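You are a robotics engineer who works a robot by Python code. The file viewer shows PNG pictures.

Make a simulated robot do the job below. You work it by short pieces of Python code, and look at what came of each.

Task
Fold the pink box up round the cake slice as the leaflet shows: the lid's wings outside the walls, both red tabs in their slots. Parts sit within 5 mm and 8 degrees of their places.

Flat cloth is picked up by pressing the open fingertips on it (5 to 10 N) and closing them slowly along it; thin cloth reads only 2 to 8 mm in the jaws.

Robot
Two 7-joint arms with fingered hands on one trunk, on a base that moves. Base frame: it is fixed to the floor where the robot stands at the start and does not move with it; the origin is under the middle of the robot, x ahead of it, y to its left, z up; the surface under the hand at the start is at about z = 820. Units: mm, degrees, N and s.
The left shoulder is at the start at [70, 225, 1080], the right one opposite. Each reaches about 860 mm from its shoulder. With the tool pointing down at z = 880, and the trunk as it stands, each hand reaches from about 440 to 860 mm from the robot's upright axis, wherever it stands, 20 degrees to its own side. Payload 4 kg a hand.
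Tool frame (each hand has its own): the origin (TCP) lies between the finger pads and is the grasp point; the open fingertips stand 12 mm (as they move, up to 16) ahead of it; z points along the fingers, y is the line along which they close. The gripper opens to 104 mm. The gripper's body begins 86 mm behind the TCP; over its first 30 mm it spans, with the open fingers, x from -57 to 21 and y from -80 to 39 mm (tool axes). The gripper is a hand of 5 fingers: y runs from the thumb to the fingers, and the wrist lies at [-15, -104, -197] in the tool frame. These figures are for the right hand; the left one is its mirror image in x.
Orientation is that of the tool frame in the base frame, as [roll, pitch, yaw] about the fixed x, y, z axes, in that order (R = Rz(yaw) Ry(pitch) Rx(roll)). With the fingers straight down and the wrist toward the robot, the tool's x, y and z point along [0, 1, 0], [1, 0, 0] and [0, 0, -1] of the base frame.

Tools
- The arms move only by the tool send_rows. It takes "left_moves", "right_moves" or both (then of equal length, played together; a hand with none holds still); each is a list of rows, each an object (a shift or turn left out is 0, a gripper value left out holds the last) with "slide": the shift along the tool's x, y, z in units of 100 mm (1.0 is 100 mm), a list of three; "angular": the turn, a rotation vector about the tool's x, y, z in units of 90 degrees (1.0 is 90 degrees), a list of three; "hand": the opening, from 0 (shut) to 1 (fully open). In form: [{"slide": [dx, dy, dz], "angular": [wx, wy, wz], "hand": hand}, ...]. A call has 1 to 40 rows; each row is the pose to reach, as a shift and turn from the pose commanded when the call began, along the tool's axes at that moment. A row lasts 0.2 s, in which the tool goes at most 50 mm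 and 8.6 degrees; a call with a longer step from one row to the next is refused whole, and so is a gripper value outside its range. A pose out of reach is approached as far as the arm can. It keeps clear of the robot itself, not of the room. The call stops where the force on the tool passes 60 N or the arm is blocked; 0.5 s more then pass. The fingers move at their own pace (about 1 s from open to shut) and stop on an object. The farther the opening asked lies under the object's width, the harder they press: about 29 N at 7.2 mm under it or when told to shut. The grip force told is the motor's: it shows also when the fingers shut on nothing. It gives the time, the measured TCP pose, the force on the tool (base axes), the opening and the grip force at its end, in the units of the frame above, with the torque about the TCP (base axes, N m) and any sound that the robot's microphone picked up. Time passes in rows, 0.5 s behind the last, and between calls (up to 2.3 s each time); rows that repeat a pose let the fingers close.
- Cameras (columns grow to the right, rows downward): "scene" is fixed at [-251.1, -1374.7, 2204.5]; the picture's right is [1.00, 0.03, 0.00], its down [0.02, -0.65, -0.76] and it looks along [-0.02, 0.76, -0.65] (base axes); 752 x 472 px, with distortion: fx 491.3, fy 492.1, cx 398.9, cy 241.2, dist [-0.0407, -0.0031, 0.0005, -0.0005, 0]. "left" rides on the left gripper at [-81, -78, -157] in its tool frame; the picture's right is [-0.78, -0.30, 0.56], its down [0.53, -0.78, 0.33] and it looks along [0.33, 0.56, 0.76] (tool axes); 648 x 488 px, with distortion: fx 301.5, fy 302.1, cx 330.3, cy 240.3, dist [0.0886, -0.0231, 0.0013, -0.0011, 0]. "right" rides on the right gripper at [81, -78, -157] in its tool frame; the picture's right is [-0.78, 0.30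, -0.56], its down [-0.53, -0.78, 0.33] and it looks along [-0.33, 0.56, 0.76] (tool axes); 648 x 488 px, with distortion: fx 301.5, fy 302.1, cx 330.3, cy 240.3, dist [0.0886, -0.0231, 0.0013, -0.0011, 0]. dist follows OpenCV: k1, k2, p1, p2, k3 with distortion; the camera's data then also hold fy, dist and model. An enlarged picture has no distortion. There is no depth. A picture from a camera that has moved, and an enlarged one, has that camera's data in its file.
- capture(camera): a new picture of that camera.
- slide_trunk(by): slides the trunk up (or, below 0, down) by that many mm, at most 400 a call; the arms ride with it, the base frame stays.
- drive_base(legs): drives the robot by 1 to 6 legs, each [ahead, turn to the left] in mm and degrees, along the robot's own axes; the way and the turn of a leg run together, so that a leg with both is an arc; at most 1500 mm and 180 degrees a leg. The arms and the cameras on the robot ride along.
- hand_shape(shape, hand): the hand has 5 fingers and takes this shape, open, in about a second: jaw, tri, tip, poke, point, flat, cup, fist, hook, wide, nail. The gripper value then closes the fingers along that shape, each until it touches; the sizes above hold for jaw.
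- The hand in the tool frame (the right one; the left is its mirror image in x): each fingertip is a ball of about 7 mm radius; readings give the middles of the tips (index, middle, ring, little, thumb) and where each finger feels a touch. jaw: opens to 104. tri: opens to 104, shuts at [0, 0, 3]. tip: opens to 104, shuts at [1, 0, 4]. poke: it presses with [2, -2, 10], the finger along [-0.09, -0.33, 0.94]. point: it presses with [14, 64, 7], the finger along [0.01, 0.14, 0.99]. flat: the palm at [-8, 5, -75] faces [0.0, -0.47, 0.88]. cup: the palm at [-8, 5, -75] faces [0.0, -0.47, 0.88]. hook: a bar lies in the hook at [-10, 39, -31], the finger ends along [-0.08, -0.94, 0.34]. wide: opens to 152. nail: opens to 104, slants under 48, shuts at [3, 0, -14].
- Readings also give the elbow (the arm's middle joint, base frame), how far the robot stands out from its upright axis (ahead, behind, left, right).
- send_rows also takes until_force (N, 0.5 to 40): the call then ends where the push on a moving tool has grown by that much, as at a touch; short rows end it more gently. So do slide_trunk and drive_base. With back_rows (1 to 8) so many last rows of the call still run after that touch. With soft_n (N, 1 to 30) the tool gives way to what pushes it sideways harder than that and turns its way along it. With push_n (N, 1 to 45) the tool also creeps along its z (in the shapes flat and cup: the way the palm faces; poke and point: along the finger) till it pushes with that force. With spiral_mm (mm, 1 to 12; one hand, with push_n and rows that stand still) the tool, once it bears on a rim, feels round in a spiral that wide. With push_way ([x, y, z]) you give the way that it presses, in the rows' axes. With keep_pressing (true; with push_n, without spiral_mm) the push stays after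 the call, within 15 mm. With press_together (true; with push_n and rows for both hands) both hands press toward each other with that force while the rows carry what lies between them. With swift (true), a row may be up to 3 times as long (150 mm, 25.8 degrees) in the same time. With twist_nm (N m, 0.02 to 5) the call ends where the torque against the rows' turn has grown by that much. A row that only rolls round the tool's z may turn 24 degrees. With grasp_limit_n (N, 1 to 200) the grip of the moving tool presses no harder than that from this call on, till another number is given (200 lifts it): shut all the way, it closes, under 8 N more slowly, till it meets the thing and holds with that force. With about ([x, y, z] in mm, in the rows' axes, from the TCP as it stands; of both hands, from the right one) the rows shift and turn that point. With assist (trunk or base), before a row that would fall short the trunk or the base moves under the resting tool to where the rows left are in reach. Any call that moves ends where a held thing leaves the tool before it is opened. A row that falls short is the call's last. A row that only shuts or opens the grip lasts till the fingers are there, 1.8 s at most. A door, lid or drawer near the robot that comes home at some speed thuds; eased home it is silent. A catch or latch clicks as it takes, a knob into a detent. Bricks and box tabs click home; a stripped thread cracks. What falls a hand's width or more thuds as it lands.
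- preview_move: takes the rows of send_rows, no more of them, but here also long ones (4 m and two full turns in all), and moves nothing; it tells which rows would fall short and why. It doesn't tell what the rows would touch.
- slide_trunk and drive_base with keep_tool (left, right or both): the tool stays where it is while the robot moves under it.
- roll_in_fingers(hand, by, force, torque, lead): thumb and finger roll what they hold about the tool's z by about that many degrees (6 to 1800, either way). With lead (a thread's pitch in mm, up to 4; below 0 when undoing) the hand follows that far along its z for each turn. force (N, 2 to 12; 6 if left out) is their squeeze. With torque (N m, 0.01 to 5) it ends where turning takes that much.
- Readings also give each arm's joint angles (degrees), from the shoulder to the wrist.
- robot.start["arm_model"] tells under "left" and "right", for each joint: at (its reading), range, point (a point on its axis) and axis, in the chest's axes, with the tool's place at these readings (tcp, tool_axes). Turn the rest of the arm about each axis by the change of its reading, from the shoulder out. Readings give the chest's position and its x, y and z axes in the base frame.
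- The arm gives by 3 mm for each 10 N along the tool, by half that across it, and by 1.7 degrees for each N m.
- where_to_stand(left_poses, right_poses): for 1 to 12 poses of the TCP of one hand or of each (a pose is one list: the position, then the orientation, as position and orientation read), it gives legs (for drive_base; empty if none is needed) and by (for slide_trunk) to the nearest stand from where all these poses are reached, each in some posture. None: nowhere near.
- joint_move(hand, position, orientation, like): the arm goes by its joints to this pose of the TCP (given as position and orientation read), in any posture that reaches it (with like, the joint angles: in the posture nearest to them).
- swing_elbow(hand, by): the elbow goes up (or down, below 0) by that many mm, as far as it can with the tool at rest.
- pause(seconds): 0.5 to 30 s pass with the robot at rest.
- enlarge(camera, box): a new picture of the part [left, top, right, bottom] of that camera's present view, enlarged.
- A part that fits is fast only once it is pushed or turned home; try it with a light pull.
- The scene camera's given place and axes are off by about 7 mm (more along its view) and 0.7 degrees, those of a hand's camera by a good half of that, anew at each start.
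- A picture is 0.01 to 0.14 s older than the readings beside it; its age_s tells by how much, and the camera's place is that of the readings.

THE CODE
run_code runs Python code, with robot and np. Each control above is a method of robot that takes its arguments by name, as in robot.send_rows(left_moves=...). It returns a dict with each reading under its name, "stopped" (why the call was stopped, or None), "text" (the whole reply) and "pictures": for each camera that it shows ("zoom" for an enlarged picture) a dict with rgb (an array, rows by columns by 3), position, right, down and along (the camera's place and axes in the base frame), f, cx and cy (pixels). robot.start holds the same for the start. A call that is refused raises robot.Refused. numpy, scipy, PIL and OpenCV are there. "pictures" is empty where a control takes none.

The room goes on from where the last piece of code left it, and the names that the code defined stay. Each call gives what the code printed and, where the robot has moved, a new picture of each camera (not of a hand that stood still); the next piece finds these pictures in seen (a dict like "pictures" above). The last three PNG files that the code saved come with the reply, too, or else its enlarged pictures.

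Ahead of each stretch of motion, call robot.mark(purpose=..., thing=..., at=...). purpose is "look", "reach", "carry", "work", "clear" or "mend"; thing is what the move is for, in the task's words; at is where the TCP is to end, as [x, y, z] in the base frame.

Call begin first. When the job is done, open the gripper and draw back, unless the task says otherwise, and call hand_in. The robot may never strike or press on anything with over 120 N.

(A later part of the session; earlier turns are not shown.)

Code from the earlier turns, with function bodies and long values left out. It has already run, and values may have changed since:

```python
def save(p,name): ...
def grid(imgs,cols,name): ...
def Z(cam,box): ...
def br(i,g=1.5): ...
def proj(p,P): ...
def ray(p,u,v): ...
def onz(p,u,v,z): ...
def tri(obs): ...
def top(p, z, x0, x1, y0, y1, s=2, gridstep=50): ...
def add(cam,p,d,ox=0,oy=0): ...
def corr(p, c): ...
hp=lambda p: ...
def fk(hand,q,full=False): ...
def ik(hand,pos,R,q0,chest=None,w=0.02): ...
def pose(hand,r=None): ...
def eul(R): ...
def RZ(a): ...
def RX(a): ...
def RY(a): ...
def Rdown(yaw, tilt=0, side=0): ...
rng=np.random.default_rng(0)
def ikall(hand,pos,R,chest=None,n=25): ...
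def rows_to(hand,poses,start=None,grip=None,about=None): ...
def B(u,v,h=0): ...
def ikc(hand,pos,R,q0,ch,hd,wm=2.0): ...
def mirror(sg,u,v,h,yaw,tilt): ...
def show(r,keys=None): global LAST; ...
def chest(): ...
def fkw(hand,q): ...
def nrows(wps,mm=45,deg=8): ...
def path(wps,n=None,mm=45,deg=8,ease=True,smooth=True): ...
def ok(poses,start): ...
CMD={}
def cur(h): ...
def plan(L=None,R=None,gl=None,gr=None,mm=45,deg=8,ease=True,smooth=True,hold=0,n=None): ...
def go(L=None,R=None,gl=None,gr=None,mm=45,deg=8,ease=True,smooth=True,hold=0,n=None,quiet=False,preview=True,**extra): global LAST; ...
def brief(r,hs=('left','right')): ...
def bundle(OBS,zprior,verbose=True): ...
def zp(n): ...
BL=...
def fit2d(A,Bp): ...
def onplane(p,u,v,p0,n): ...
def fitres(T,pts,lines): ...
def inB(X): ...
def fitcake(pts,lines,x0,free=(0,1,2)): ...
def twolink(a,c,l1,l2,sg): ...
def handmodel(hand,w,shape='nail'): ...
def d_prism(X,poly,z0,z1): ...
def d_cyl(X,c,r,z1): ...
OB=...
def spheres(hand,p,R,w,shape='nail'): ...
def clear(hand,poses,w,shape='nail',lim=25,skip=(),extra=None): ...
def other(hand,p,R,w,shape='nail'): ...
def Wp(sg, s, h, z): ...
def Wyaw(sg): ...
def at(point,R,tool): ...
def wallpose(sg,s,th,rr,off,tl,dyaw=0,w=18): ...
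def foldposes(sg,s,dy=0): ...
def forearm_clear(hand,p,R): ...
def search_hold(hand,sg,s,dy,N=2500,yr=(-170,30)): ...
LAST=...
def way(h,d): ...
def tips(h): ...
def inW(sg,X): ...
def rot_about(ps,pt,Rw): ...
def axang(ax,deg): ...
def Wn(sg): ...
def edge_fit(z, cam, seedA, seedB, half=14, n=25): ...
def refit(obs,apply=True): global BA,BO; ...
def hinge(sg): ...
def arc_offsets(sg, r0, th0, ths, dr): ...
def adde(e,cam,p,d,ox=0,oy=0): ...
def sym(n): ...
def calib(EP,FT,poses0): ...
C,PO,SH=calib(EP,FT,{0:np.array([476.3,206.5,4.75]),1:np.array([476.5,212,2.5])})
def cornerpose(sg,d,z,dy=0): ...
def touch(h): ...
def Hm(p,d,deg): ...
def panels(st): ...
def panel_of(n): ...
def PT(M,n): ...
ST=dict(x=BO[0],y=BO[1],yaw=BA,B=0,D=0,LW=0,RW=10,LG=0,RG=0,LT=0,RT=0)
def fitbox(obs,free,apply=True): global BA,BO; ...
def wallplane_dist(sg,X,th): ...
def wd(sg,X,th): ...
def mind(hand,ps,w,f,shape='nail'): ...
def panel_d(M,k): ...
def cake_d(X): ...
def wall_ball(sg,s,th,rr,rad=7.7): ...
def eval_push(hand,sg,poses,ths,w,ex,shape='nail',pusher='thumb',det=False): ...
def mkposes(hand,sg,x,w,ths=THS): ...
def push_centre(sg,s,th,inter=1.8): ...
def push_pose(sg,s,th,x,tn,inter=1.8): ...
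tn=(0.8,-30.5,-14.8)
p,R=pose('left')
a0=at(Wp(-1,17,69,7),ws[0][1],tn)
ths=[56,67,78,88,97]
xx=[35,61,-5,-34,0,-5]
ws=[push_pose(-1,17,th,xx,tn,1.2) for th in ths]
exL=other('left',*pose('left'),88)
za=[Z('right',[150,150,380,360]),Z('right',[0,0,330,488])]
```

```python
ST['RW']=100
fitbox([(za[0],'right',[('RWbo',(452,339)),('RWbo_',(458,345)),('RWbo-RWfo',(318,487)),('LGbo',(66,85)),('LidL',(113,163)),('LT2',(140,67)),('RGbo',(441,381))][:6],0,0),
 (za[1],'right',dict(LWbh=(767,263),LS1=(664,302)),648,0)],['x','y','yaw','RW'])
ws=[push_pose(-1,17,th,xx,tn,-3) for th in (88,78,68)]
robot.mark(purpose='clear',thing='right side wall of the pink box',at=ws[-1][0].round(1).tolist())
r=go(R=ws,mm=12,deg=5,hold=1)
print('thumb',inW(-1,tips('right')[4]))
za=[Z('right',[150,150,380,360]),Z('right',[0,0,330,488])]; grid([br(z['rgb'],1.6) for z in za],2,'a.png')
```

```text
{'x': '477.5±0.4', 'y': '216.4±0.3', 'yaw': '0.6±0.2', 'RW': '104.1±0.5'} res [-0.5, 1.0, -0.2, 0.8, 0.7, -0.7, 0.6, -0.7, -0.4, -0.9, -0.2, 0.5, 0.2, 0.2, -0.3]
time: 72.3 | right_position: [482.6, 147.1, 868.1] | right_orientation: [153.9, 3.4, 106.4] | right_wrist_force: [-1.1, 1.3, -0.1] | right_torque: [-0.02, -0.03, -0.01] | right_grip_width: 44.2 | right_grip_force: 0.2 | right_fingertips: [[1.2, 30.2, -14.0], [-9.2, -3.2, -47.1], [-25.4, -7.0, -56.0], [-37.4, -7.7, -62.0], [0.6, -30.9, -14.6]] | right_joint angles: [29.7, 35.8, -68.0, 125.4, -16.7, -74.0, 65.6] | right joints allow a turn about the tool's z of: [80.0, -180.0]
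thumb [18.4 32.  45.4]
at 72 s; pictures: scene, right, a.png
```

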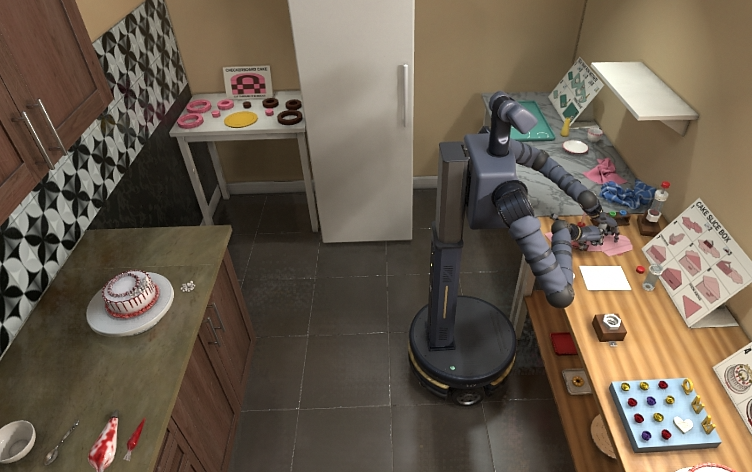

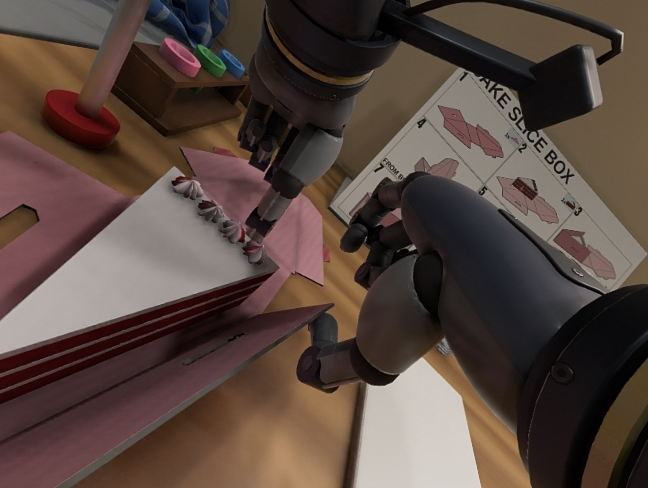

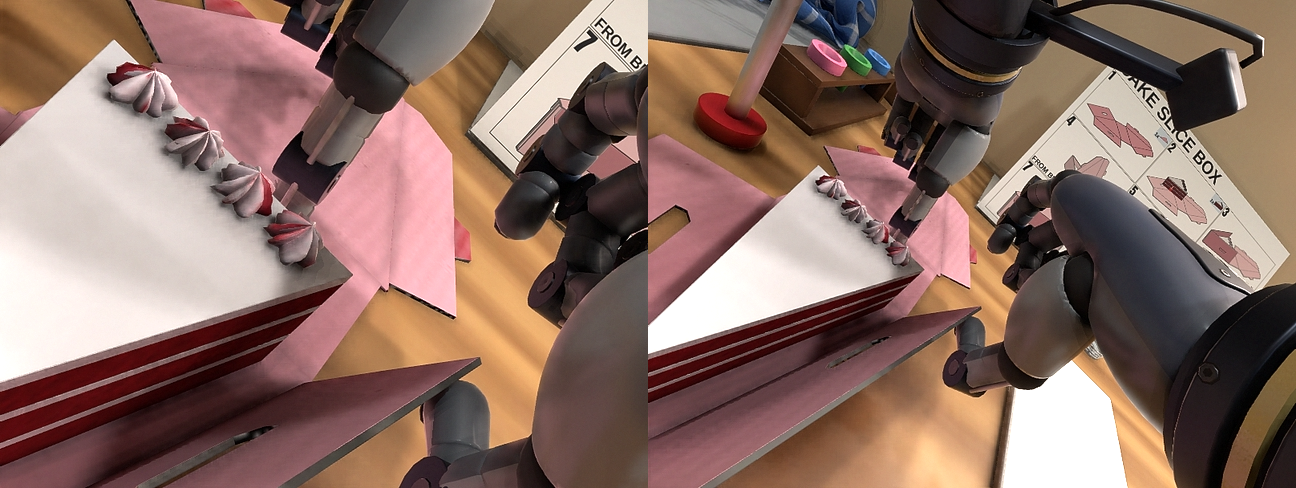

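```python
ST['RW']=70
fitbox([(za[0],'right',[('RWbo',(476,357)),('RWbo_',(482,364)),('RWbo-RWfo',(292,487)),('RWbh',(306,383)),('LidR',(387,287)),('RGbo',(456,317)),('RGfo',(452,155)),('LidL',(158,61))],0,0),
 (za[1],'right',dict(LWbo=(661,132),LS1=(681,204),LGbo=(824,146)),648,0)],['x','y','yaw','RW'])
print(np.round(wd(-1,tips('right')[4],ST['RW']),1))
qa=corr(za[0],C['right'])
print(inB(onz(qa,352,275,864.5)),inB(onz(qa,112,40,864.5)),inB(onz(qa,0,385,864.5)),inB(onz(qa,262,362,822.2)))
```

```text
{'x': '478.2±0.4', 'y': '218.2±0.3', 'yaw': '0.5±0.2', 'RW': '65.9±0.5'} res [0.7, 0.2, -0.2, 0.6, -0.2, 0.4, 0.7, 0.6, 0.5, -0.5, 0.4, -1.3, -1.7, -0.3, 1.6, 0.5, -3.3, 0.4, 0.5, -1.6, -1.4]
[-12.5  55.3]
[ -8.7 -38.3  42.3] [-7.7 40.6 42.3] [-87.3  -9.3  42.3] [ -7.3 -39.2   0. ]
at 72 s; pictures: none, as the robot has not moved
```

```python
BO=np.array([477.7,217.8,822.2]); BA=0.5; ST.update(x=BO[0],y=BO[1],yaw=BA)
ws=[push_pose(-1,17,th,xx,tn,1.2) for th in (78,88,96)]
robot.mark(purpose='work',thing='right side wall of the pink box',at=ws[-1][0].round(1).tolist())
r=go(R=ws,mm=14,deg=6)
for s in(1.5,3,4,4):
    r=robot.pause(seconds=s); print(r['time'],r['right_mean force'],r['left_mean force'])
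LAST={**LAST,**r}
```

```text
time: 73.4 | right_position: [496.0, 170.5, 877.0] | right_orientation: [147.0, 4.0, 97.3] | right_wrist_force: [-0.7, -1.1, -1.0] | right_torque: [0.03, 0.03, 0.02] | right_grip_width: 43.8 | right_grip_force: 0.1 | right_fingertips: [[1.2, 30.2, -14.0], [-9.2, -3.2, -47.1], [-25.4, -7.0, -56.0], [-37.4, -7.7, -62.0], [0.6, -30.9, -14.6]] | right_touch: [-, -, -, -, [6.9, -25.9, -7.6]] | right_joint angles: [28.0, 26.1, -69.5, 120.0, -30.9, -81.9, 68.7] | right joints allow a turn about the tool's z of: [70.0, -100.0]
75.1 [-0.48, -0.83, 0.01] [-1.07, 0.93, 14.5]
78.1 [-0.07, -0.63, 0.38] [-1.04, 0.72, 14.8]
82.1 [-0.15, -0.85, 0.33] [-0.95, 0.7, 14.68]
86.1 [-0.47, -0.61, -0.08] [-0.92, 0.81, 14.78]
at 86 s; pictures: scene, right
```

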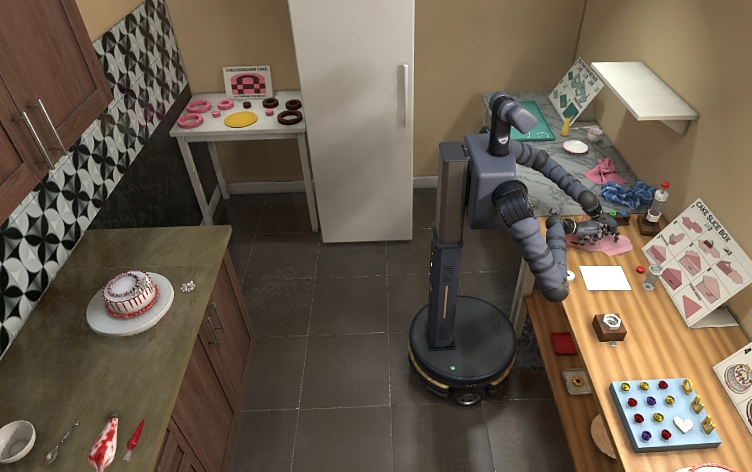

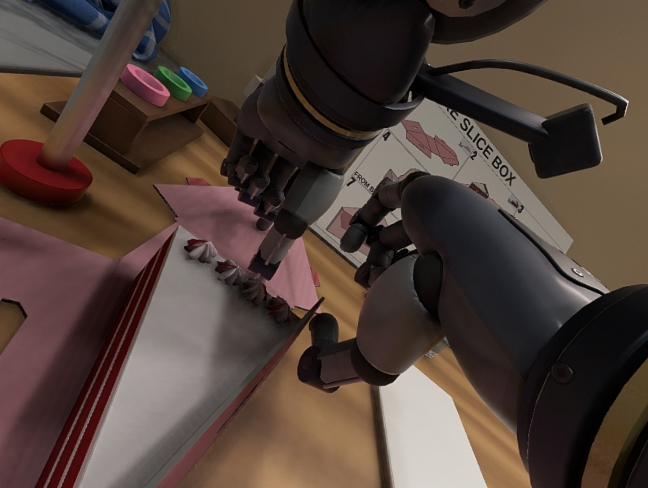

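```python
def withbox(x,y,yaw):
    global BO,BA
    BO=np.array([x,y,822.2]); BA=yaw
OB['cake']=cake_d
keep=(BO.copy(),BA)
piv=B(185,0); D=RZ(12.5); nb=piv+D@(BO-piv)+[-8,-2,0]; print(nb)
pL,RL=pose('left'); dragL=(piv+D@(pL-piv)+[-8,-2,0],D@RL); print(dragL[0])
withbox(nb[0],nb[1],keep[1]+12.5)
print({k:B(*BL[k]).round() for k in('LWbo','LWfo','RGbo','RT2','RGfo')})
def cornerpose(sg,d,z,dy=0):
    c=Wp(sg,2,56.9,0); inward=Wp(sg,2+.7071,56.9-.7071,0)-c
    R=Rdown(Wyaw(sg)+sg*45+dy); return at(c+d*inward+[0,0,z],R,(1.5*-sg,0,-14.6))
cp=cornerpose(1,10,6.2); print('corner',clear('left',[cp],40,lim=60),forearm_clear('left',*cp))
h0,hx=hinge(1)
Lp=[cp]+[rot_about(cp,h0,axang(hx,-th)) for th in(12,24,36)]
ths=[10,24,45,67,88,97]; Lq=[push_pose(1,17,th,xx,(-0.8,-30.5,-14.8)) for th in ths]
print([p[0].round().tolist() for p in Lp]); print(clear('left',Lp,5,lim=60),clear('left',Lq,44,lim=60))
Xs=[spheres('left',p,R,w) for (p,R),w in zip(Lp+Lq,[40,5,5,5]+[44]*6)]; XX=np.vstack([x[1] for x in Xs]); rr=np.concatenate([x[2] for x in Xs])
ex={'otherhand':lambda Y:(np.linalg.norm(Y[:,None]-XX[None],axis=2)-rr).min(1),'wall':panel_d(panels({**ST,'x':BO[0],'y':BO[1],'yaw':BA,'RW':66}),'RW')}
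out=[]
for k in range(5000):
    w=rng.uniform(50,100); yaw=rng.uniform(-30,130); sd=rng.uniform(-22,25)
    R=Rdown(BA+yaw,0,sd); u,v=rng.uniform(10,40),rng.uniform(-45,45); fi=rng.random()<0.5
    ps=at(B(u,v,7),R,(0,(1 if fi else -1)*(w/2+7.5),3)); o=inB(ps[0]+R@[0,(-1 if fi else 1)*(w/2+7.5),3])
    if not(6<o[0]<170 and abs(o[1])<min(48,50-(o[0]-61)*0.367)): continue
    L,wr,fr=forearm_clear('right',*ps)
    if L>605: continue
    c=clear('right',[ps],w,lim=300,skip=('table',),extra=ex)
    sc=min(c['stick'][0],c['cake'][0]+10,c['otherhand'][0],c['wall'][0]+10,c['jar'][0],c['leaflet'][0])
    out.append((round(sc,1),round(w),round(yaw),round(sd),round(u),round(v),fi,o[:2].tolist(),c['cake'][:2],c['otherhand'][:2],L))
out.sort(key=lambda a:-a[0])
for o in out[:10]: print(o)
withbox(*keep[0][:2],keep[1])
```

```text
[474.43449378 175.79846401 822.2       ]
[559.05539589 190.0516365  831.7       ]
{'LWbo': array([429., 275., 822.]), 'LWfo': array([307., 195., 822.]), 'RGbo': array([572., 111., 822.]), 'RT2': array([612., 125., 822.]), 'RGfo': array([673., 177., 822.])}
corner {'table': (0.8, 'indextip', 0), 'stick': (18.4, 'curl', 0), 'cake': (37.2, 'palm', 0)} (354, array([ 328.,  302., 1011.]), [(0, [67.0, 391.0, 870.0], 115), (30, [128.0, 511.0, 900.0], 115), (60, [209.0, 586.0, 983.0], 115), (90, [287.0, 597.0, 1095.0], 115)])
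[[427.0, 267.0, 814.0], [427.0, 267.0, 825.0], [428.0, 266.0, 835.0], [430.0, 262.0, 845.0]]
{'table': (0.8, 'indextip', 0), 'stick': (18.4, 'curl', 0), 'cake': (13.7, 'palm', 3)} {'table': (1.9, 'thumbtip', 0), 'stick': (15.2, 'palm', 0), 'cake': (6.9, 'thumbtip', 5), 'rack': (57.4, 'curl', 0)}
(38.2, 55, 54, 22, 32, -37, False, [73.6, 19.2], (33.6, 'thumbtip'), (38.2, 'palm'), 525)
(33.7, 68, 33, 23, 33, -45, False, [103.2, -0.2], (34.9, 'thumbtip'), (33.7, 'cam'), 498)
(31.4, 53, 49, 23, 20, -36, False, [64.9, 14.9], (21.8, 'thumbtip'), (34.7, 'cam'), 509)
(29.5, 57, 35, 25, 27, -36, False, [86.1, 5.0], (28.2, 'thumbtip'), (29.5, 'cam'), 494)
(27.6, 63, 65, 20, 40, -37, False, [72.8, 33.8], (41.2, 'thumbtip'), (27.6, 'palm'), 546)
(26.8, 73, 59, 16, 39, -35, False, [84.8, 40.4], (40.5, 'thumbtip'), (26.8, 'palm'), 527)
(26.6, 63, 29, 25, 36, -32, False, [104.2, 6.2], (37.4, 'thumbtip'), (26.6, 'cam'), 494)
(24.7, 69, 55, 18, 32, -31, False, [79.1, 37.8], (33.2, 'thumbtip'), (24.7, 'cam'), 521)
(24.7, 65, 66, 23, 33, -35, False, [65.2, 37.5], (34.0, 'thumbtip'), (24.7, 'palm'), 552)
(24.3, 62, 45, 23, 16, -43, False, [70.4, 11.4], (17.2, 'thumbtip'), (34.0, 'cam'), 501)
at 86 s; pictures: none, as the robot has not moved
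```

```python
p,R=cur('right')
w1=push_pose(-1,17,66,xx,tn,-4)
wait=(np.array([505,70,935.]),Rdown(50,-8,12))
robot.mark(purpose='clear',thing='right side wall of the pink box',at=wait[0].tolist())
Rw=[push_pose(-1,17,82,xx,tn,0),w1,(w1[0]+[2,-22,25],Rdown(25,-22,0)),wait]
kw,Pp=plan(None,Rw,mm=25); print(clear('right',Pp['right'],44,lim=40,extra=exL))
r=go(R=Rw,mm=25)
pL,RL=pose('left'); CMD.pop('left',None)
def dragpose(f): D=RZ(14*f); return (piv+D@(pL-piv)+f*np.array([-8,-3,0]),D@RL)
robot.mark(purpose='work',thing='pink box, away from the red stick',at=dragpose(1)[0].round(1).tolist())
r=go(L=[(pL,RL),dragpose(0.02),dragpose(.5),dragpose(1)],n=9,hold=1,push_n=7,push_way=way('left',[0,0,-1]),keep_pressing=True)
za=[Z('right',[100,100,420,400]),Z('scene',[535,215,650,275]),Z('left',[270,150,520,488])]; grid([br(z['rgb'],1.3) for z in za],2,'a.png')
```

```text
{'table': (35.4, 'thumb2', 1), 'cake': (15.5, 'thumbtip', 0), 'otherhand': (0.1, 'palm', 4)}
time: 88.4 | right_position: [505.5, 70.3, 934.5] | right_orientation: [171.9, -12.2, 141.7] | right_wrist_force: [-0.3, -0.4, 0.6] | right_torque: [-0.01, -0.02, 0.05] | right_grip_width: 44.2 | right_grip_force: 0.0 | right_fingertips: [[1.2, 30.2, -14.0], [-9.2, -3.2, -47.1], [-25.4, -7.0, -56.0], [-37.4, -7.7, -62.0], [0.6, -30.9, -14.6]] | right_joint angles: [58.8, 60.0, -68.3, 112.8, 82.6, -44.7, 5.0] | right joints allow a turn about the tool's z of: [150.0, -180.0]
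time: 90.9 | left_position: [559.2, 187.2, 832.5] | left_orientation: [-179.7, 11.0, 114.5] | left_wrist_force: [-0.6, 1.5, 9.5] | left_still pressing with: 7 | left_torque: [0.03, 0.06, -0.08] | left_grip_width: 88.0 | left_grip_force: 2.5 | left_fingertips: [[-0.2, 46.7, 5.7], [9.5, -2.6, -53.0], [25.3, -7.4, -61.5], [35.6, -6.7, -66.0], [0.8, -47.2, 4.1]] | left_touch: [[5.3, 52.2, 9.2], -, -, -, [6.6, -53.3, 10.5]] | left_joint angles: [56.8, 12.2, -79.5, 90.3, 20.2, -85.2, 97.9] | left joints allow a turn about the tool's z of: [70.0, -50.0]
at 91 s; pictures: scene, right, left, a.png
```

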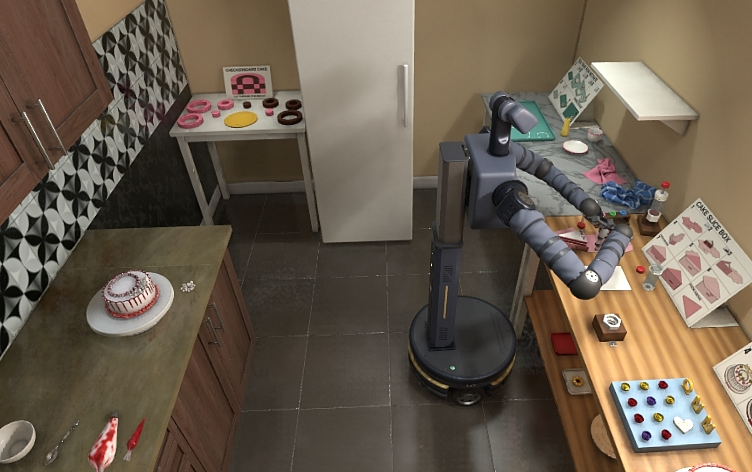

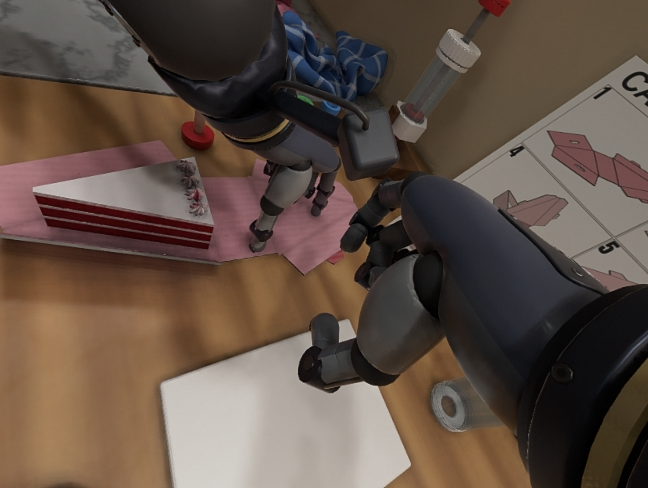

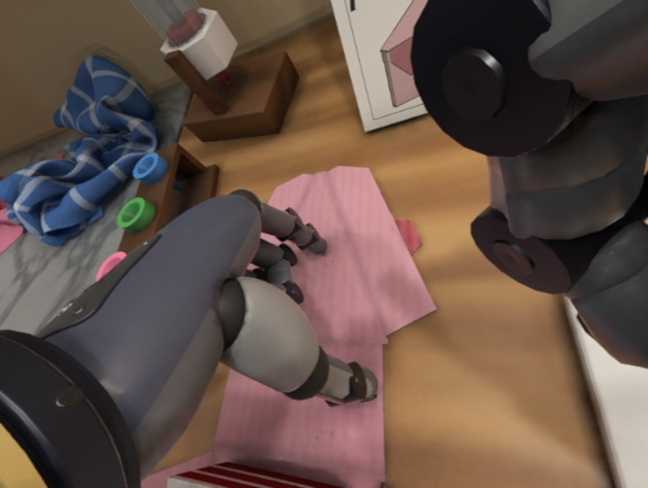

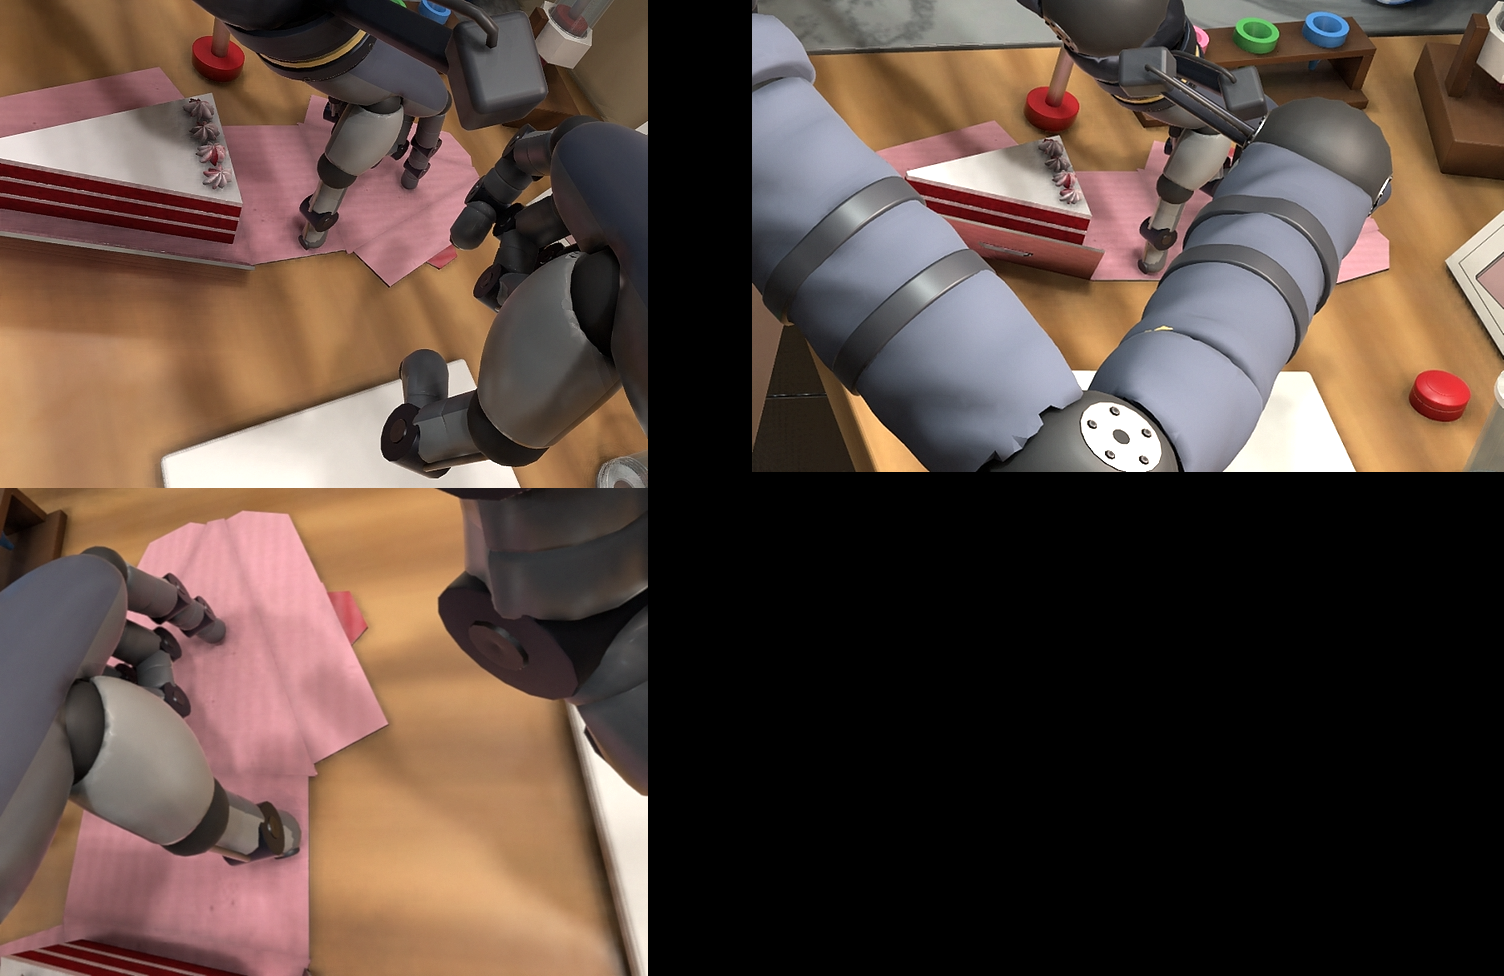

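```python
ST['RW']=66
fitbox([(za[0],'right',[('RWbo',(249,266)),('RWbo-RWfo',(0,233)),('LWbo',(161,67)),('RGbo',(390,286)),('LidR',(352,252)),('LGbo',(311,96)),('RT2',(438,267))],0,0),
 (za[1],'scene',dict(LWbo=(995,121),RWbo=(1104,253),RGfo=(1389,268),LGbo=(1154,141)),752,0),
 (za[2],'left',dict(RGfo=(290,514),RGbo=(388,724),LidR=(316,774),RT2=(367,627)),0,488)],['x','y','yaw','RW'])
exR=other('right',*pose('right'),44); print(clear('left',[pose('left')],88,lim=60,extra=exR))
keep=(BO.copy(),BA)
withbox(474,170,14.5)
cp=cornerpose(1,10,6.2); h0,hx=hinge(1)
Lp=[cp]+[rot_about(cp,h0,axang(hx,-th)) for th in(12,24,36)]; Lq=[push_pose(1,17,th,xx,(-0.8,-30.5,-14.8)) for th in ths]
print(clear('left',Lp,5,lim=60),clear('left',Lq,44,lim=60),{k:B(*BL[k]).round() for k in('LWbo','LWfo','RGbo','RT2','RGfo')})
Xs=[spheres('left',p,R,w) for (p,R),w in zip(Lp+Lq,[40,5,5,5]+[44]*6)]; XX=np.vstack([x[1] for x in Xs]); rr=np.concatenate([x[2] for x in Xs])
ex={'otherhand':lambda Y:(np.linalg.norm(Y[:,None]-XX[None],axis=2)-rr).min(1),'wall':panel_d(panels({**ST,'x':BO[0],'y':BO[1],'yaw':BA,'RW':66}),'RW')}
for yaw,u,v,sd in((25,25,-35,22),(30,28,-40,22),(30,28,-40,15),(35,28,-42,22),(35,28,-42,0)):
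    R=Rdown(BA+yaw,0,sd); ps=at(B(u,v,7),R,(0,-57.5,3)); print(yaw,sd,inB(ps[0]+R@[0,57.5,3]),clear('right',[ps],100,lim=60,extra=ex))
withbox(*keep[0][:2],keep[1])
```

```text
{'x': '476.1±0.2', 'y': '211.9±0.3', 'yaw': '1.0±0.1', 'RW': '57.8±0.5'} res [4.0, 2.0, -0.1, 0.6, 0.8, 0.4, -1.7, 1.0, 1.6, -1.0, 2.2, 1.5, -0.4, -0.5, 0.1, -0.6, 0.5, -0.0, 0.4, -0.3, -1.4, 1.0, -0.7, 0.8, -0.8, 1.2, 0.0, 0.7, -0.1]
{'table': (2.5, 'indextip', 0), 'cake': (32.1, 'thumb1', 0), 'otherhand': (-5.4, 'cam', 0)}
{'table': (0.8, 'indextip', 0), 'stick': (24.1, 'curl', 0), 'cake': (13.7, 'palm', 3)} {'table': (1.9, 'thumbtip', 0), 'stick': (22.1, 'palm', 0), 'cake': (6.9, 'thumbtip', 5)} {'LWbo': array([426., 268., 822.]), 'LWfo': array([307., 185., 822.]), 'RGbo': array([573., 107., 822.]), 'RT2': array([613., 123., 822.]), 'RGfo': array([672., 176., 822.])}
25 22 [129.2  13.6   7. ] {'table': (2.2, 'thumbtip', 0), 'cake': (26.5, 'thumbtip', 0), 'otherhand': (14.8, 'cam', 0), 'wall': (25.8, 'thumbtip', 0)}
30 22 [127.6  17.5   7. ] {'table': (2.2, 'thumbtip', 0), 'cake': (29.5, 'thumbtip', 0), 'board': (59.9, 'thumb2', 0), 'otherhand': (22.3, 'cam', 0), 'wall': (26.0, 'thumbtip', 0)}
30 15 [127.6  17.5   7. ] {'table': (2.2, 'thumbtip', 0), 'cake': (29.5, 'thumbtip', 0), 'otherhand': (-0.2, 'cam', 0), 'wall': (26.0, 'thumbtip', 0)}
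35 22 [122.2  24.    7. ] {'table': (2.2, 'thumbtip', 0), 'cake': (29.5, 'thumbtip', 0), 'board': (58.9, 'thumb2', 0), 'otherhand': (26.0, 'cam', 0), 'wall': (25.3, 'thumbtip', 0)}
35 0 [122.2  24.    7. ] {'table': (2.2, 'thumbtip', 0), 'cake': (29.5, 'thumbtip', 0), 'board': (59.4, 'thumbtip', 0), 'otherhand': (-36.9, 'cam', 0), 'wall': (25.3, 'thumbtip', 0)}
at 91 s; pictures: none, as the robot has not moved
```

```python
zb=[Z('right',[0,200,260,300]),Z('right',[170,220,260,285]),Z('scene',[560,235,600,262])]; grid([br(z['rgb'],1.5) for z in zb],2,'a.png')
```

```text
at 91 s; pictures: a.png
```

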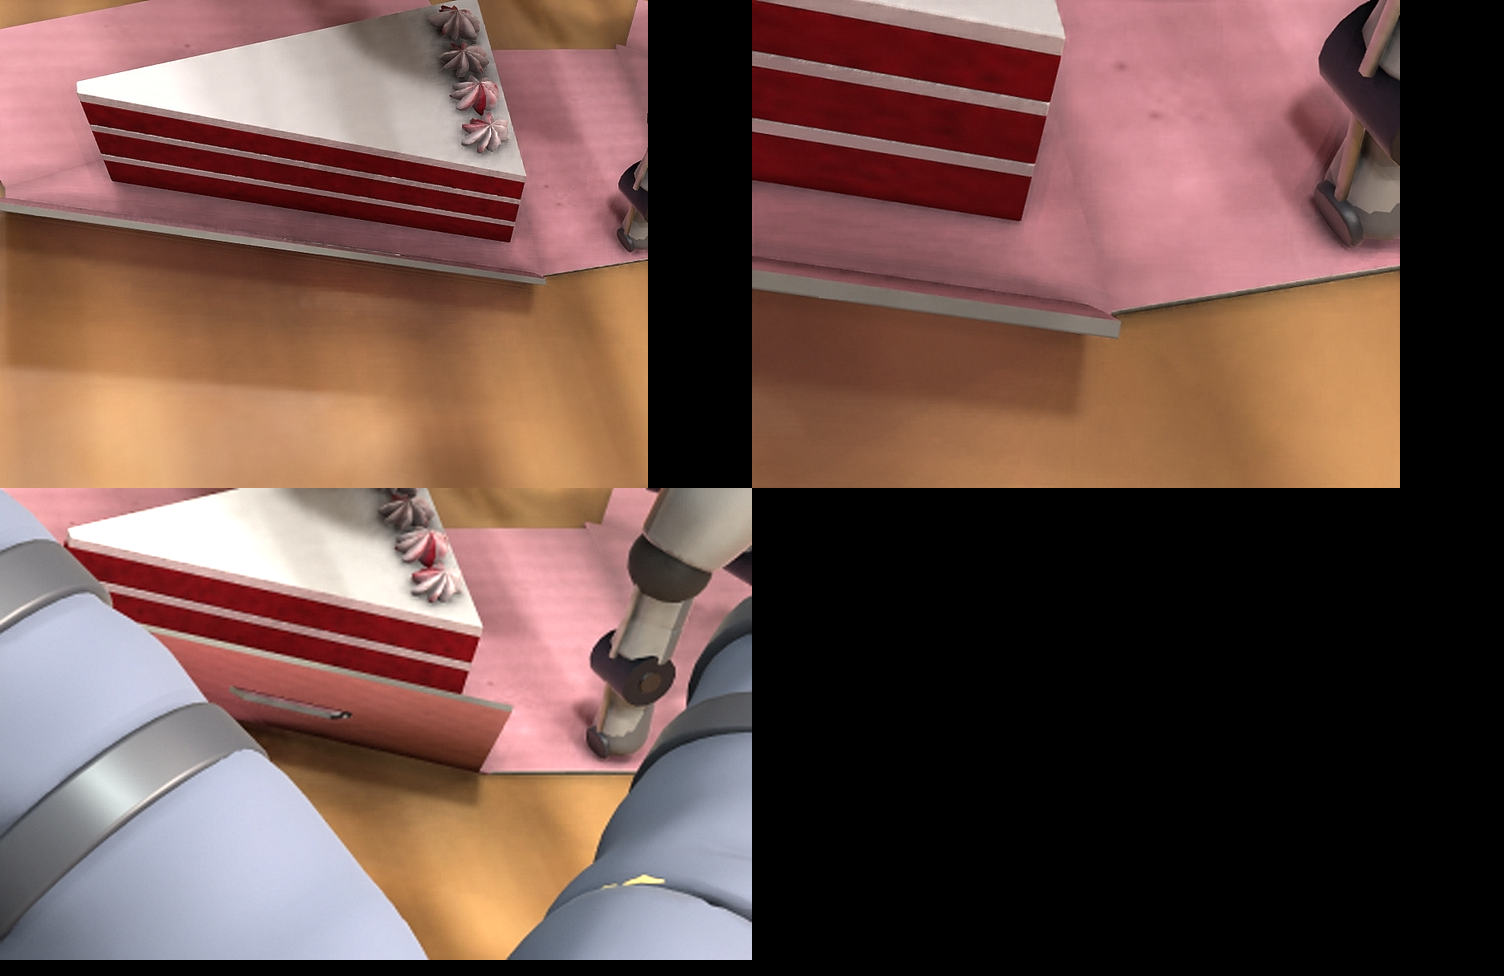

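```python
o1=[(za[0],'right',[('LWbo',(161,67)),('RGbo',(390,286)),('LidR',(352,252)),('LGbo',(311,96)),('RT2',(438,267))],0,0),
 (zb[1],'right',[('RWbo',(1121,320)),('RWbo_',(1118,337))],752,0),(zb[0],'right',[('RWbo-RWfo',(2,203))],0,0)]
o2=[(za[1],'scene',dict(LWbo=(995,121),RGfo=(1389,268),LGbo=(1154,141)),752,0),(zb[2],'scene',dict(RWbo=(513,706),RWbh_=(480,773),LidL=(586,523)),0,488)]
fitbox(o1,['x','y','yaw','RW'],False); fitbox(o2,['x','y','yaw','RW'],False); fitbox(o1+o2,['x','y','yaw','RW'])
M=panels(ST); print(tri([(corr(zb[1],C['right']),1121-752,320),(corr(zb[2],C['scene']),513,706-488)]),PT(M,'RWbo'))
```

```text
{'x': '475.5±0.3', 'y': '212.7±0.4', 'yaw': '1.0±0.2', 'RW': '58.6±0.6'} res [-1.2, -0.1, 0.1, -0.4, -2.4, 0.3, 0.6, -1.7, 1.5, 0.7, 0.4, 0.4, 0.3, 0.8, -0.9]
{'x': '476.1±0.3', 'y': '211.6±0.5', 'yaw': '1.1±0.2', 'RW': '59.2±0.7'} res [-0.5, -0.2, 0.5, -0.1, 0.3, -0.2, -0.0, -0.0, -0.6, 1.2, 0.1, -0.3]
{'x': '475.9±0.2', 'y': '212.3±0.3', 'yaw': '1.0±0.1', 'RW': '58.8±0.4'} res [-0.4, 0.2, 0.5, -0.0, -2.0, 0.6, 1.3, -1.3, 2.0, 1.1, 0.9, 0.5, 0.8, 0.9, -0.7, -0.7, 0.1, -0.4, 0.1, -0.7, -0.6, -0.1, -1.0, 0.7, -0.2, -0.8, -1.0]
(array([465.52956005, 132.24633269, 870.02597693]), [0.7, 0.7]) [465.385119   131.58823068 870.5038433 ]
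at 91 s; pictures: none, as the robot has not moved
```

```python
CMD.pop('left',None); pL,RL=pose('left')
Lw=[(pL+[-3,4,35],RL),([500,225,935],Rdown(12,0,-6)),([420,255,985],Rdown(0,0,0)),([375,325,960],Rdown(-10,0,0))]
Rd=Rdown(BA+30,0,0); land=at(B(28,-38,7.5),Rd,(0,-57.8,2.7))
kw,Pp=plan(Lw,None); print(clear('left',Pp['left'],[88,60,40],lim=40,extra=exR),[min(f[2] for f in forearm_clear('left',*a)[2]) for a in Pp['left']])
exL=other('left',*Lw[-1],40); exL['wall']=panel_d(panels(ST),'RW')
Rw=[(land[0]+[-10,-25,70],Rdown(BA+34,-2,4)),(land[0]+[0,0,5],Rd)]
kw,Pp=plan(None,Rw); print(clear('right',Pp['right'],[44,100,100],lim=40,extra=exL))
D=RZ(13.5); tgt=(np.array([474,170,822.2])+D@(land[0]-BO),D@Rd); print(land[0],tgt[0],clear('right',[tgt],100,lim=60,extra=exL))
```

```text
{'table': (27.3, 'indextip', 0), 'cake': (28.9, 'thumbtip', 2), 'otherhand': (3.2, 'cam', 0), 'stick': (34.8, 'curl', 4)} [66, 77, 95, 116, 139, 162, 179, 198, 215, 225]
{'cake': (27.9, 'thumbtip', 4), 'wall': (28.7, 'thumbtip', 5), 'table': (7.4, 'thumbtip', 5)}
[554.12514847 204.55749455 832.4       ] [551.85080989 180.71645587 832.4       ] {'table': (2.4, 'thumbtip', 0), 'cake': (43.7, 'thumb2', 0), 'wall': (32.8, 'thumbtip', 0)}
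at 91 s; pictures: none, as the robot has not moved
```

```python
robot.mark(purpose='clear',thing='pink box',at=[375,325,960])
r=go(L=Lw,gl=[88,60,40],mm=40)
robot.mark(purpose='reach',thing='pink box, back panel',at=land[0].round(1).tolist())
r=go(R=Rw,gr=[100,100],mm=35)
print([inB(t) for t in (tips('right')[0],tips('right')[4])])
p,R=cur('right')
r=go(R=[(p-[0,0,4],R)],n=2,hold=2,preview=False,push_n=3.5,push_way=way('right',[0,0,-1]))
print([inB(t) for t in (tips('right')[0],tips('right')[4])])
```

```text
time: 93.8 | left_position: [376.3, 323.3, 955.1] | left_orientation: [-179.4, 0.0, 80.1] | left_wrist_force: [1.2, 0.1, 0.3] | left_torque: [0.01, 0.0, 0.0] | left_grip_width: 39.5 | left_grip_force: 0.1 | left_fingertips: [[-1.5, 25.3, -14.1], [9.3, -4.5, -47.9], [25.0, -7.4, -56.1], [37.7, -9.1, -62.0], [-1.8, -25.7, -15.2]] | left_joint angles: [61.9, 49.8, -72.1, 143.7, 41.1, -90.3, 70.5] | left joints allow a turn about the tool's z of: [250.0, 0.0]
time: 95.9 | right_position: [556.0, 206.2, 837.2] | right_orientation: [-179.6, -0.2, 121.2] | right_wrist_force: [0.0, 0.3, 0.3] | right_torque: [-0.01, 0.01, 0.02] | right_grip_width: 95.2 | right_grip_force: 0.1 | right_fingertips: [[-0.5, 56.4, 2.9], [-9.2, -3.2, -47.1], [-25.4, -7.0, -56.0], [-37.4, -7.7, -62.0], [-0.5, -56.7, 1.6]] | right_joint angles: [59.5, 26.2, -79.0, 95.9, 36.5, -62.9, 48.0] | right joints allow a turn about the tool's z of: [150.0, -130.0]
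[array([128.9,  20.5,  11.7]), array([ 31.2, -36.5,  13.8])]
time: 97.2 | right_position: [556.5, 205.5, 830.3] | right_orientation: [-179.7, -0.2, 121.1] | right_wrist_force: [0.6, -0.2, 4.8] | right_mean force: [0.29, -0.02, 3.65] | right_torque: [-0.04, 0.06, -0.03] | right_grip_width: 92.1 | right_grip_force: 0.0 | right_fingertips: [[-0.1, 57.4, 3.1], [-9.2, -3.2, -47.1], [-25.4, -7.0, -56.0], [-37.4, -7.7, -62.0], [0.6, -58.3, 2.2]] | right_touch: [[-0.3, 57.0, 7.7], -, -, -, [0.8, -58.3, 9.2]] | right_joint angles: [58.8, 26.1, -79.1, 95.3, 35.8, -62.1, 48.0] | right joints allow a turn about the tool's z of: [140.0, -130.0]
[array([130.1,  20.5,   4.7]), array([ 29.7, -36.9,   6.2])]
at 97 s; pictures: scene, right, left
```

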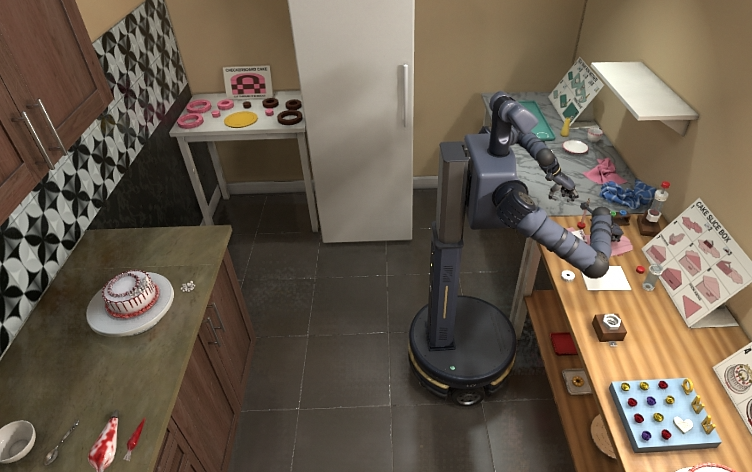

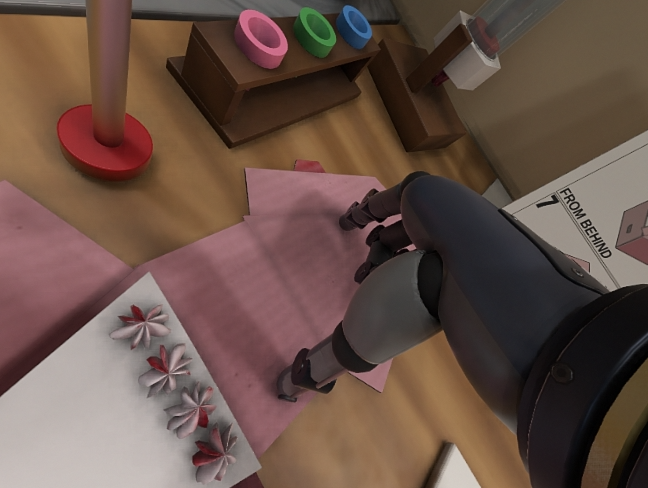

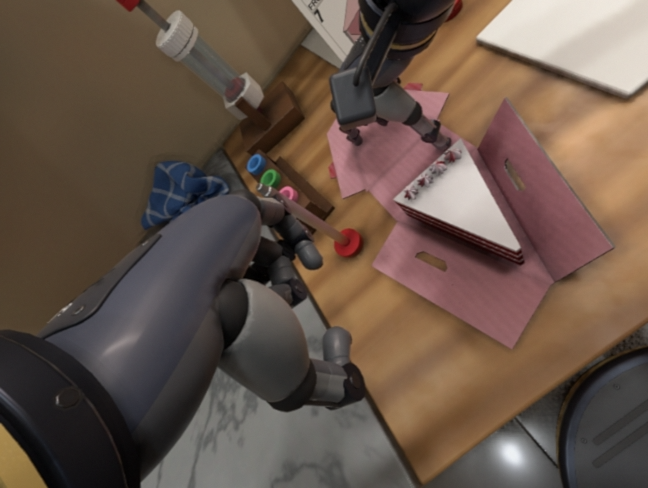

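```python
p,R=pose('right'); CMD.pop('right',None); B0=BO.copy()
def dragpose(f): D=RZ(14*f); return (B0+f*(np.array([474,169,822.2])-B0)+D@(p-B0),D@R)
robot.mark(purpose='work',thing='pink box, away from the red stick',at=dragpose(1)[0].round(1).tolist())
r=go(R=[dragpose(.5),dragpose(1)],n=7,hold=1,push_n=3.5,push_way=way('right',[0,0,-1]))
za=[Z('left',[320,70,630,360]),Z('right',[0,100,420,488])]; grid([br(z['rgb'],1.3) for z in za],2,'a.png')
```

```text
time: 100.4 | right_position: [554.2, 182.3, 833.3] | right_orientation: [179.7, -0.1, 134.9] | right_wrist_force: [1.1, 1.7, 3.7] | right_torque: [0.22, -0.18, 0.0] | right_grip_width: 91.8 | right_grip_force: 0.1 | right_fingertips: [[-0.1, 47.6, 4.8], [-9.2, -3.2, -47.1], [-25.4, -7.0, -56.0], [-37.4, -7.7, -62.0], [0.6, -58.3, 2.2]] | right_touch: [[2.5, 51.8, 10.8], -, -, -, -] | right_joint angles: [60.7, 32.0, -80.3, 96.1, 47.4, -52.8, 29.7] | right joints allow a turn about the tool's z of: [170.0, -130.0]
at 102 s; pictures: scene, right, a.png
```

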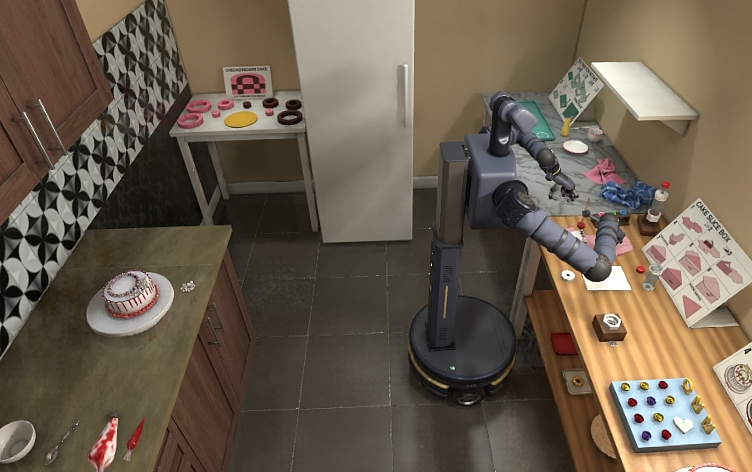

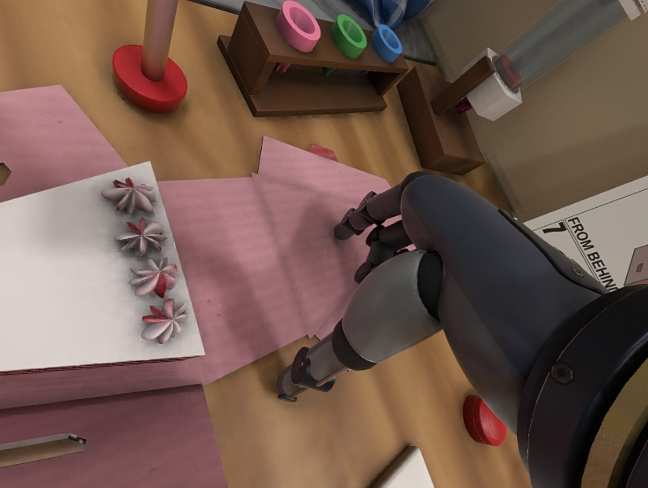

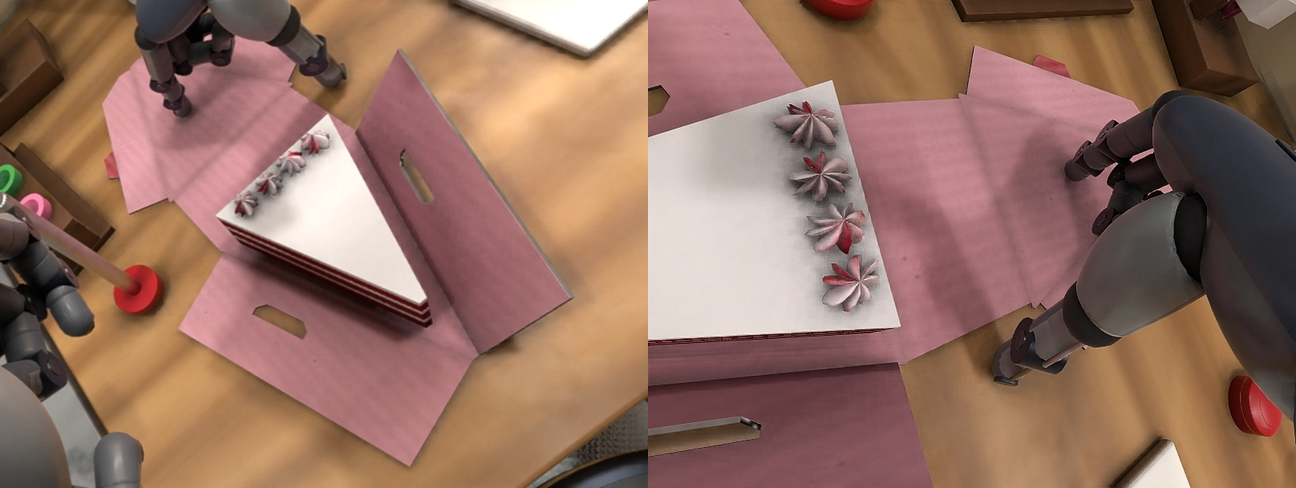

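```python
fitbox([(za[0],'left',dict(LWbo=(178,328),LWfo=(410,465),RWfo=(569,298),RWbo=(398,51),LGbo=(129,213),LidL=(169,200),LS1=(252,310),LS6=(302,339)),0,0),
 (za[1],'right',dict(LGbo=(974,46),LidL=(958,95),RWbh=(899,364),LidR=(1034,308),LT2=(1037,55)),648,0)],['x','y','yaw','RW'])
qa=corr(za[0],C['left']); print('cake',inB(onz(qa,328,114,864.5)),inB(onz(qa,215,216,864.5)),inB(onz(qa,427,302,864.5)))
print([inB(t) for t in (tips('right')[0],tips('right')[4])])
```

```text
{'x': '475.5±0.2', 'y': '212.4±0.2', 'yaw': '1.0±0.1', 'RW': '58.0±0.4'} res [0.0, 0.2, -0.1, 0.1, -0.4, -0.2, 0.3, -1.0, -0.5, 0.2, 0.2, 0.9, 0.1, 2.0, 0.5, -0.1, 0.5, -0.5, 0.6, -0.9, -0.4, 0.9, 0.6, 0.9, 0.9, -0.6]
cake [ -7.9 -38.6  42.3] [-6.5 41.6 42.3] [-116.6    2.6   42.3]
[array([112.6,   1.6,   6.5]), array([ 35.8, -71.4,   8.6])]
at 102 s; pictures: none, as the robot has not moved
```

```python
keep=(BO.copy(),BA)
for d in(30,36,42):
    nb=keep[0]-RZ(keep[1])@[d,0,0]; withbox(nb[0],nb[1],keep[1])
    cp=cornerpose(1,10,6.2); h0,hx=hinge(1)
    Lp=[rot_about(cp,h0,axang(hx,-th)) for th in(12,24,36)]; Lq=[push_pose(1,17,th,xx,(-0.8,-30.5,-14.8)) for th in ths]
    print(d,clear('left',[cp],40,lim=60).get('stick'),clear('left',Lp,5,lim=60).get('stick'),clear('left',Lq,44,lim=60).get('stick'),B(*BL['LWfo']).round(),[forearm_clear('left',*a)[0] for a in [cp]+Lp+Lq])
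withbox(*keep[0][:2],keep[1])
q=corr(za[0],C['left']); print('table edge',onz(q,647,400,820).round(),onz(q,520,487,820).round())
Rp=Rdown(BA,6); ti=(1.2,22.5,-14)
st=at(B(200.3+4.5+6,0,5.4),Rp,ti); en=at(B(200.3+4.5-38,0,5.4),Rp,ti)
exL=other('left',*pose('left'),40)
print(clear('right',[st,en],30,lim=50,extra=exL),st[0],forearm_clear('right',*st)[0])
```

```text
30 (13.8, 'curl', 0) (5.6, 'curl', 1) (-2.5, 'curl', 0) [286. 265. 822.] [338, 346, 365, 395, 351, 330, 313, 311, 321, 327]
36 (18.3, 'curl', 0) (11.5, 'curl', 1) (3.4, 'curl', 0) [280. 265. 822.] [333, 340, 360, 390, 346, 325, 309, 306, 317, 323]
42 (23.3, 'curl', 0) (17.4, 'curl', 2) (9.4, 'curl', 0) [274. 265. 822.] [328, 335, 355, 385, 341, 321, 304, 302, 313, 320]
table edge [289. 178. 820.] [287. 237. 820.]
{'table': (0.6, 'indextip', 0), 'leaflet': (15.4, 'curl', 0), 'stick': (35.8, 'cam', 1)} [662.43089033 214.36942404 816.02858389] 575
at 102 s; pictures: none, as the robot has not moved
```

```python
nb=keep[0]-RZ(keep[1])@[44,0,0]; withbox(nb[0],nb[1],keep[1]); STk=dict(ST); ST.update(x=BO[0],y=BO[1])
def holdR(yaw,u,v,sd,w): 
    R=Rdown(BA+yaw,0,sd); return at(B(u,v,7),R,(0,-(w/2+7.5),3))
hr=holdR(54,28,-37,21,58); exR=other('right',*hr,58)
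print(clear('right',[hr],58,lim=60,extra={'wall':panel_d(panels(ST),'RW')}),inB(hr[0]+hr[1]@[0,36.5,3]))
cp=cornerpose(1,10,6.2); h0,hx=hinge(1); Lp=[rot_about(cp,h0,axang(hx,-th)) for th in(0,12,24,36)]; print(clear('left',Lp,5,lim=60,extra=exR))
tl_=(-0.8,-30.5,-14.8); ths=[10,24,45,67,88,97]; res=[]
for k in range(500):
    s=rng.uniform(12,28); x=[rng.uniform(20,70),rng.uniform(45,75),rng.uniform(-10,0),rng.uniform(-35,-10),rng.uniform(-8,12),rng.uniform(-10,15)]
    res.append((eval_push('left',1,[push_pose(1,s,th,x,tl_) for th in ths],ths,44,exR),round(s),np.round(x).tolist()))
res.sort(key=lambda a:-a[0])
for sc,s,x in res[:5]: print(sc,s,x,eval_push('left',1,[push_pose(1,s,th,x,tl_) for th in ths],ths,44,exR,det=True))
withbox(*keep[0][:2],keep[1]); ST=STk
```

```text
{'table': (2.2, 'thumbtip', 0), 'cake': (29.5, 'thumbtip', 0), 'wall': (27.3, 'thumbtip', 0)} [70.9 22.1  7. ]
{'table': (0.8, 'indextip', 0), 'stick': (19.1, 'curl', 3), 'cake': (13.7, 'palm', 3), 'otherhand': (36.2, 'wrist', 3)}
8.6 26 [53.0, 50.0, -6.0, -15.0, -5.0, 2.0] {'table': (8.6, 'thumb2', 10), 'stick': (11.7, 'curl', 67), 'cake': (18.5, 'thumb2', 97), 'board': (169.5, 'index3', 97), 'rack': (77.8, 'index2', 10), 'otherhand': (10.3, 'index2', 97), 'wall': (9.0, 'curl', 88)}
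8.5 19 [49.0, 46.0, -6.0, -29.0, 8.0, -8.0] {'table': (8.4, 'thumb2', 10), 'stick': (8.4, 'curl', 10), 'cake': (17.6, 'thumb2', 97), 'board': (176.2, 'index3', 97), 'rack': (70.7, 'index2', 10), 'otherhand': (16.0, 'index3', 97), 'wall': (11.9, 'thumb2', 97)}
8.5 25 [43.0, 62.0, -4.0, -13.0, 4.0, 4.0] {'table': (9.0, 'indextip', 10), 'stick': (7.9, 'curl', 67), 'cake': (15.5, 'thumb2', 97), 'board': (181.8, 'index3', 97), 'rack': (76.9, 'curl', 10), 'otherhand': (17.3, 'index2', 97), 'wall': (8.9, 'curl', 88)}
8.5 25 [40.0, 59.0, -6.0, -22.0, 4.0, 7.0] {'table': (8.5, 'thumb2', 10), 'stick': (10.7, 'curl', 10), 'cake': (15.8, 'thumb2', 97), 'board': (182.5, 'indextip', 97), 'rack': (77.5, 'curl', 10), 'otherhand': (21.3, 'index3', 97), 'wall': (10.0, 'curl', 10)}
8.5 27 [57.0, 51.0, -6.0, -33.0, 9.0, 10.0] {'table': (8.3, 'thumb2', 10), 'stick': (9.5, 'index3', 10), 'cake': (17.3, 'thumb2', 97), 'board': (180.5, 'indextip', 97), 'rack': (73.6, 'index2', 10), 'otherhand': (25.3, 'index3', 97), 'wall': (8.5, 'curl', 10)}
at 102 s; pictures: none, as the robot has not moved
```

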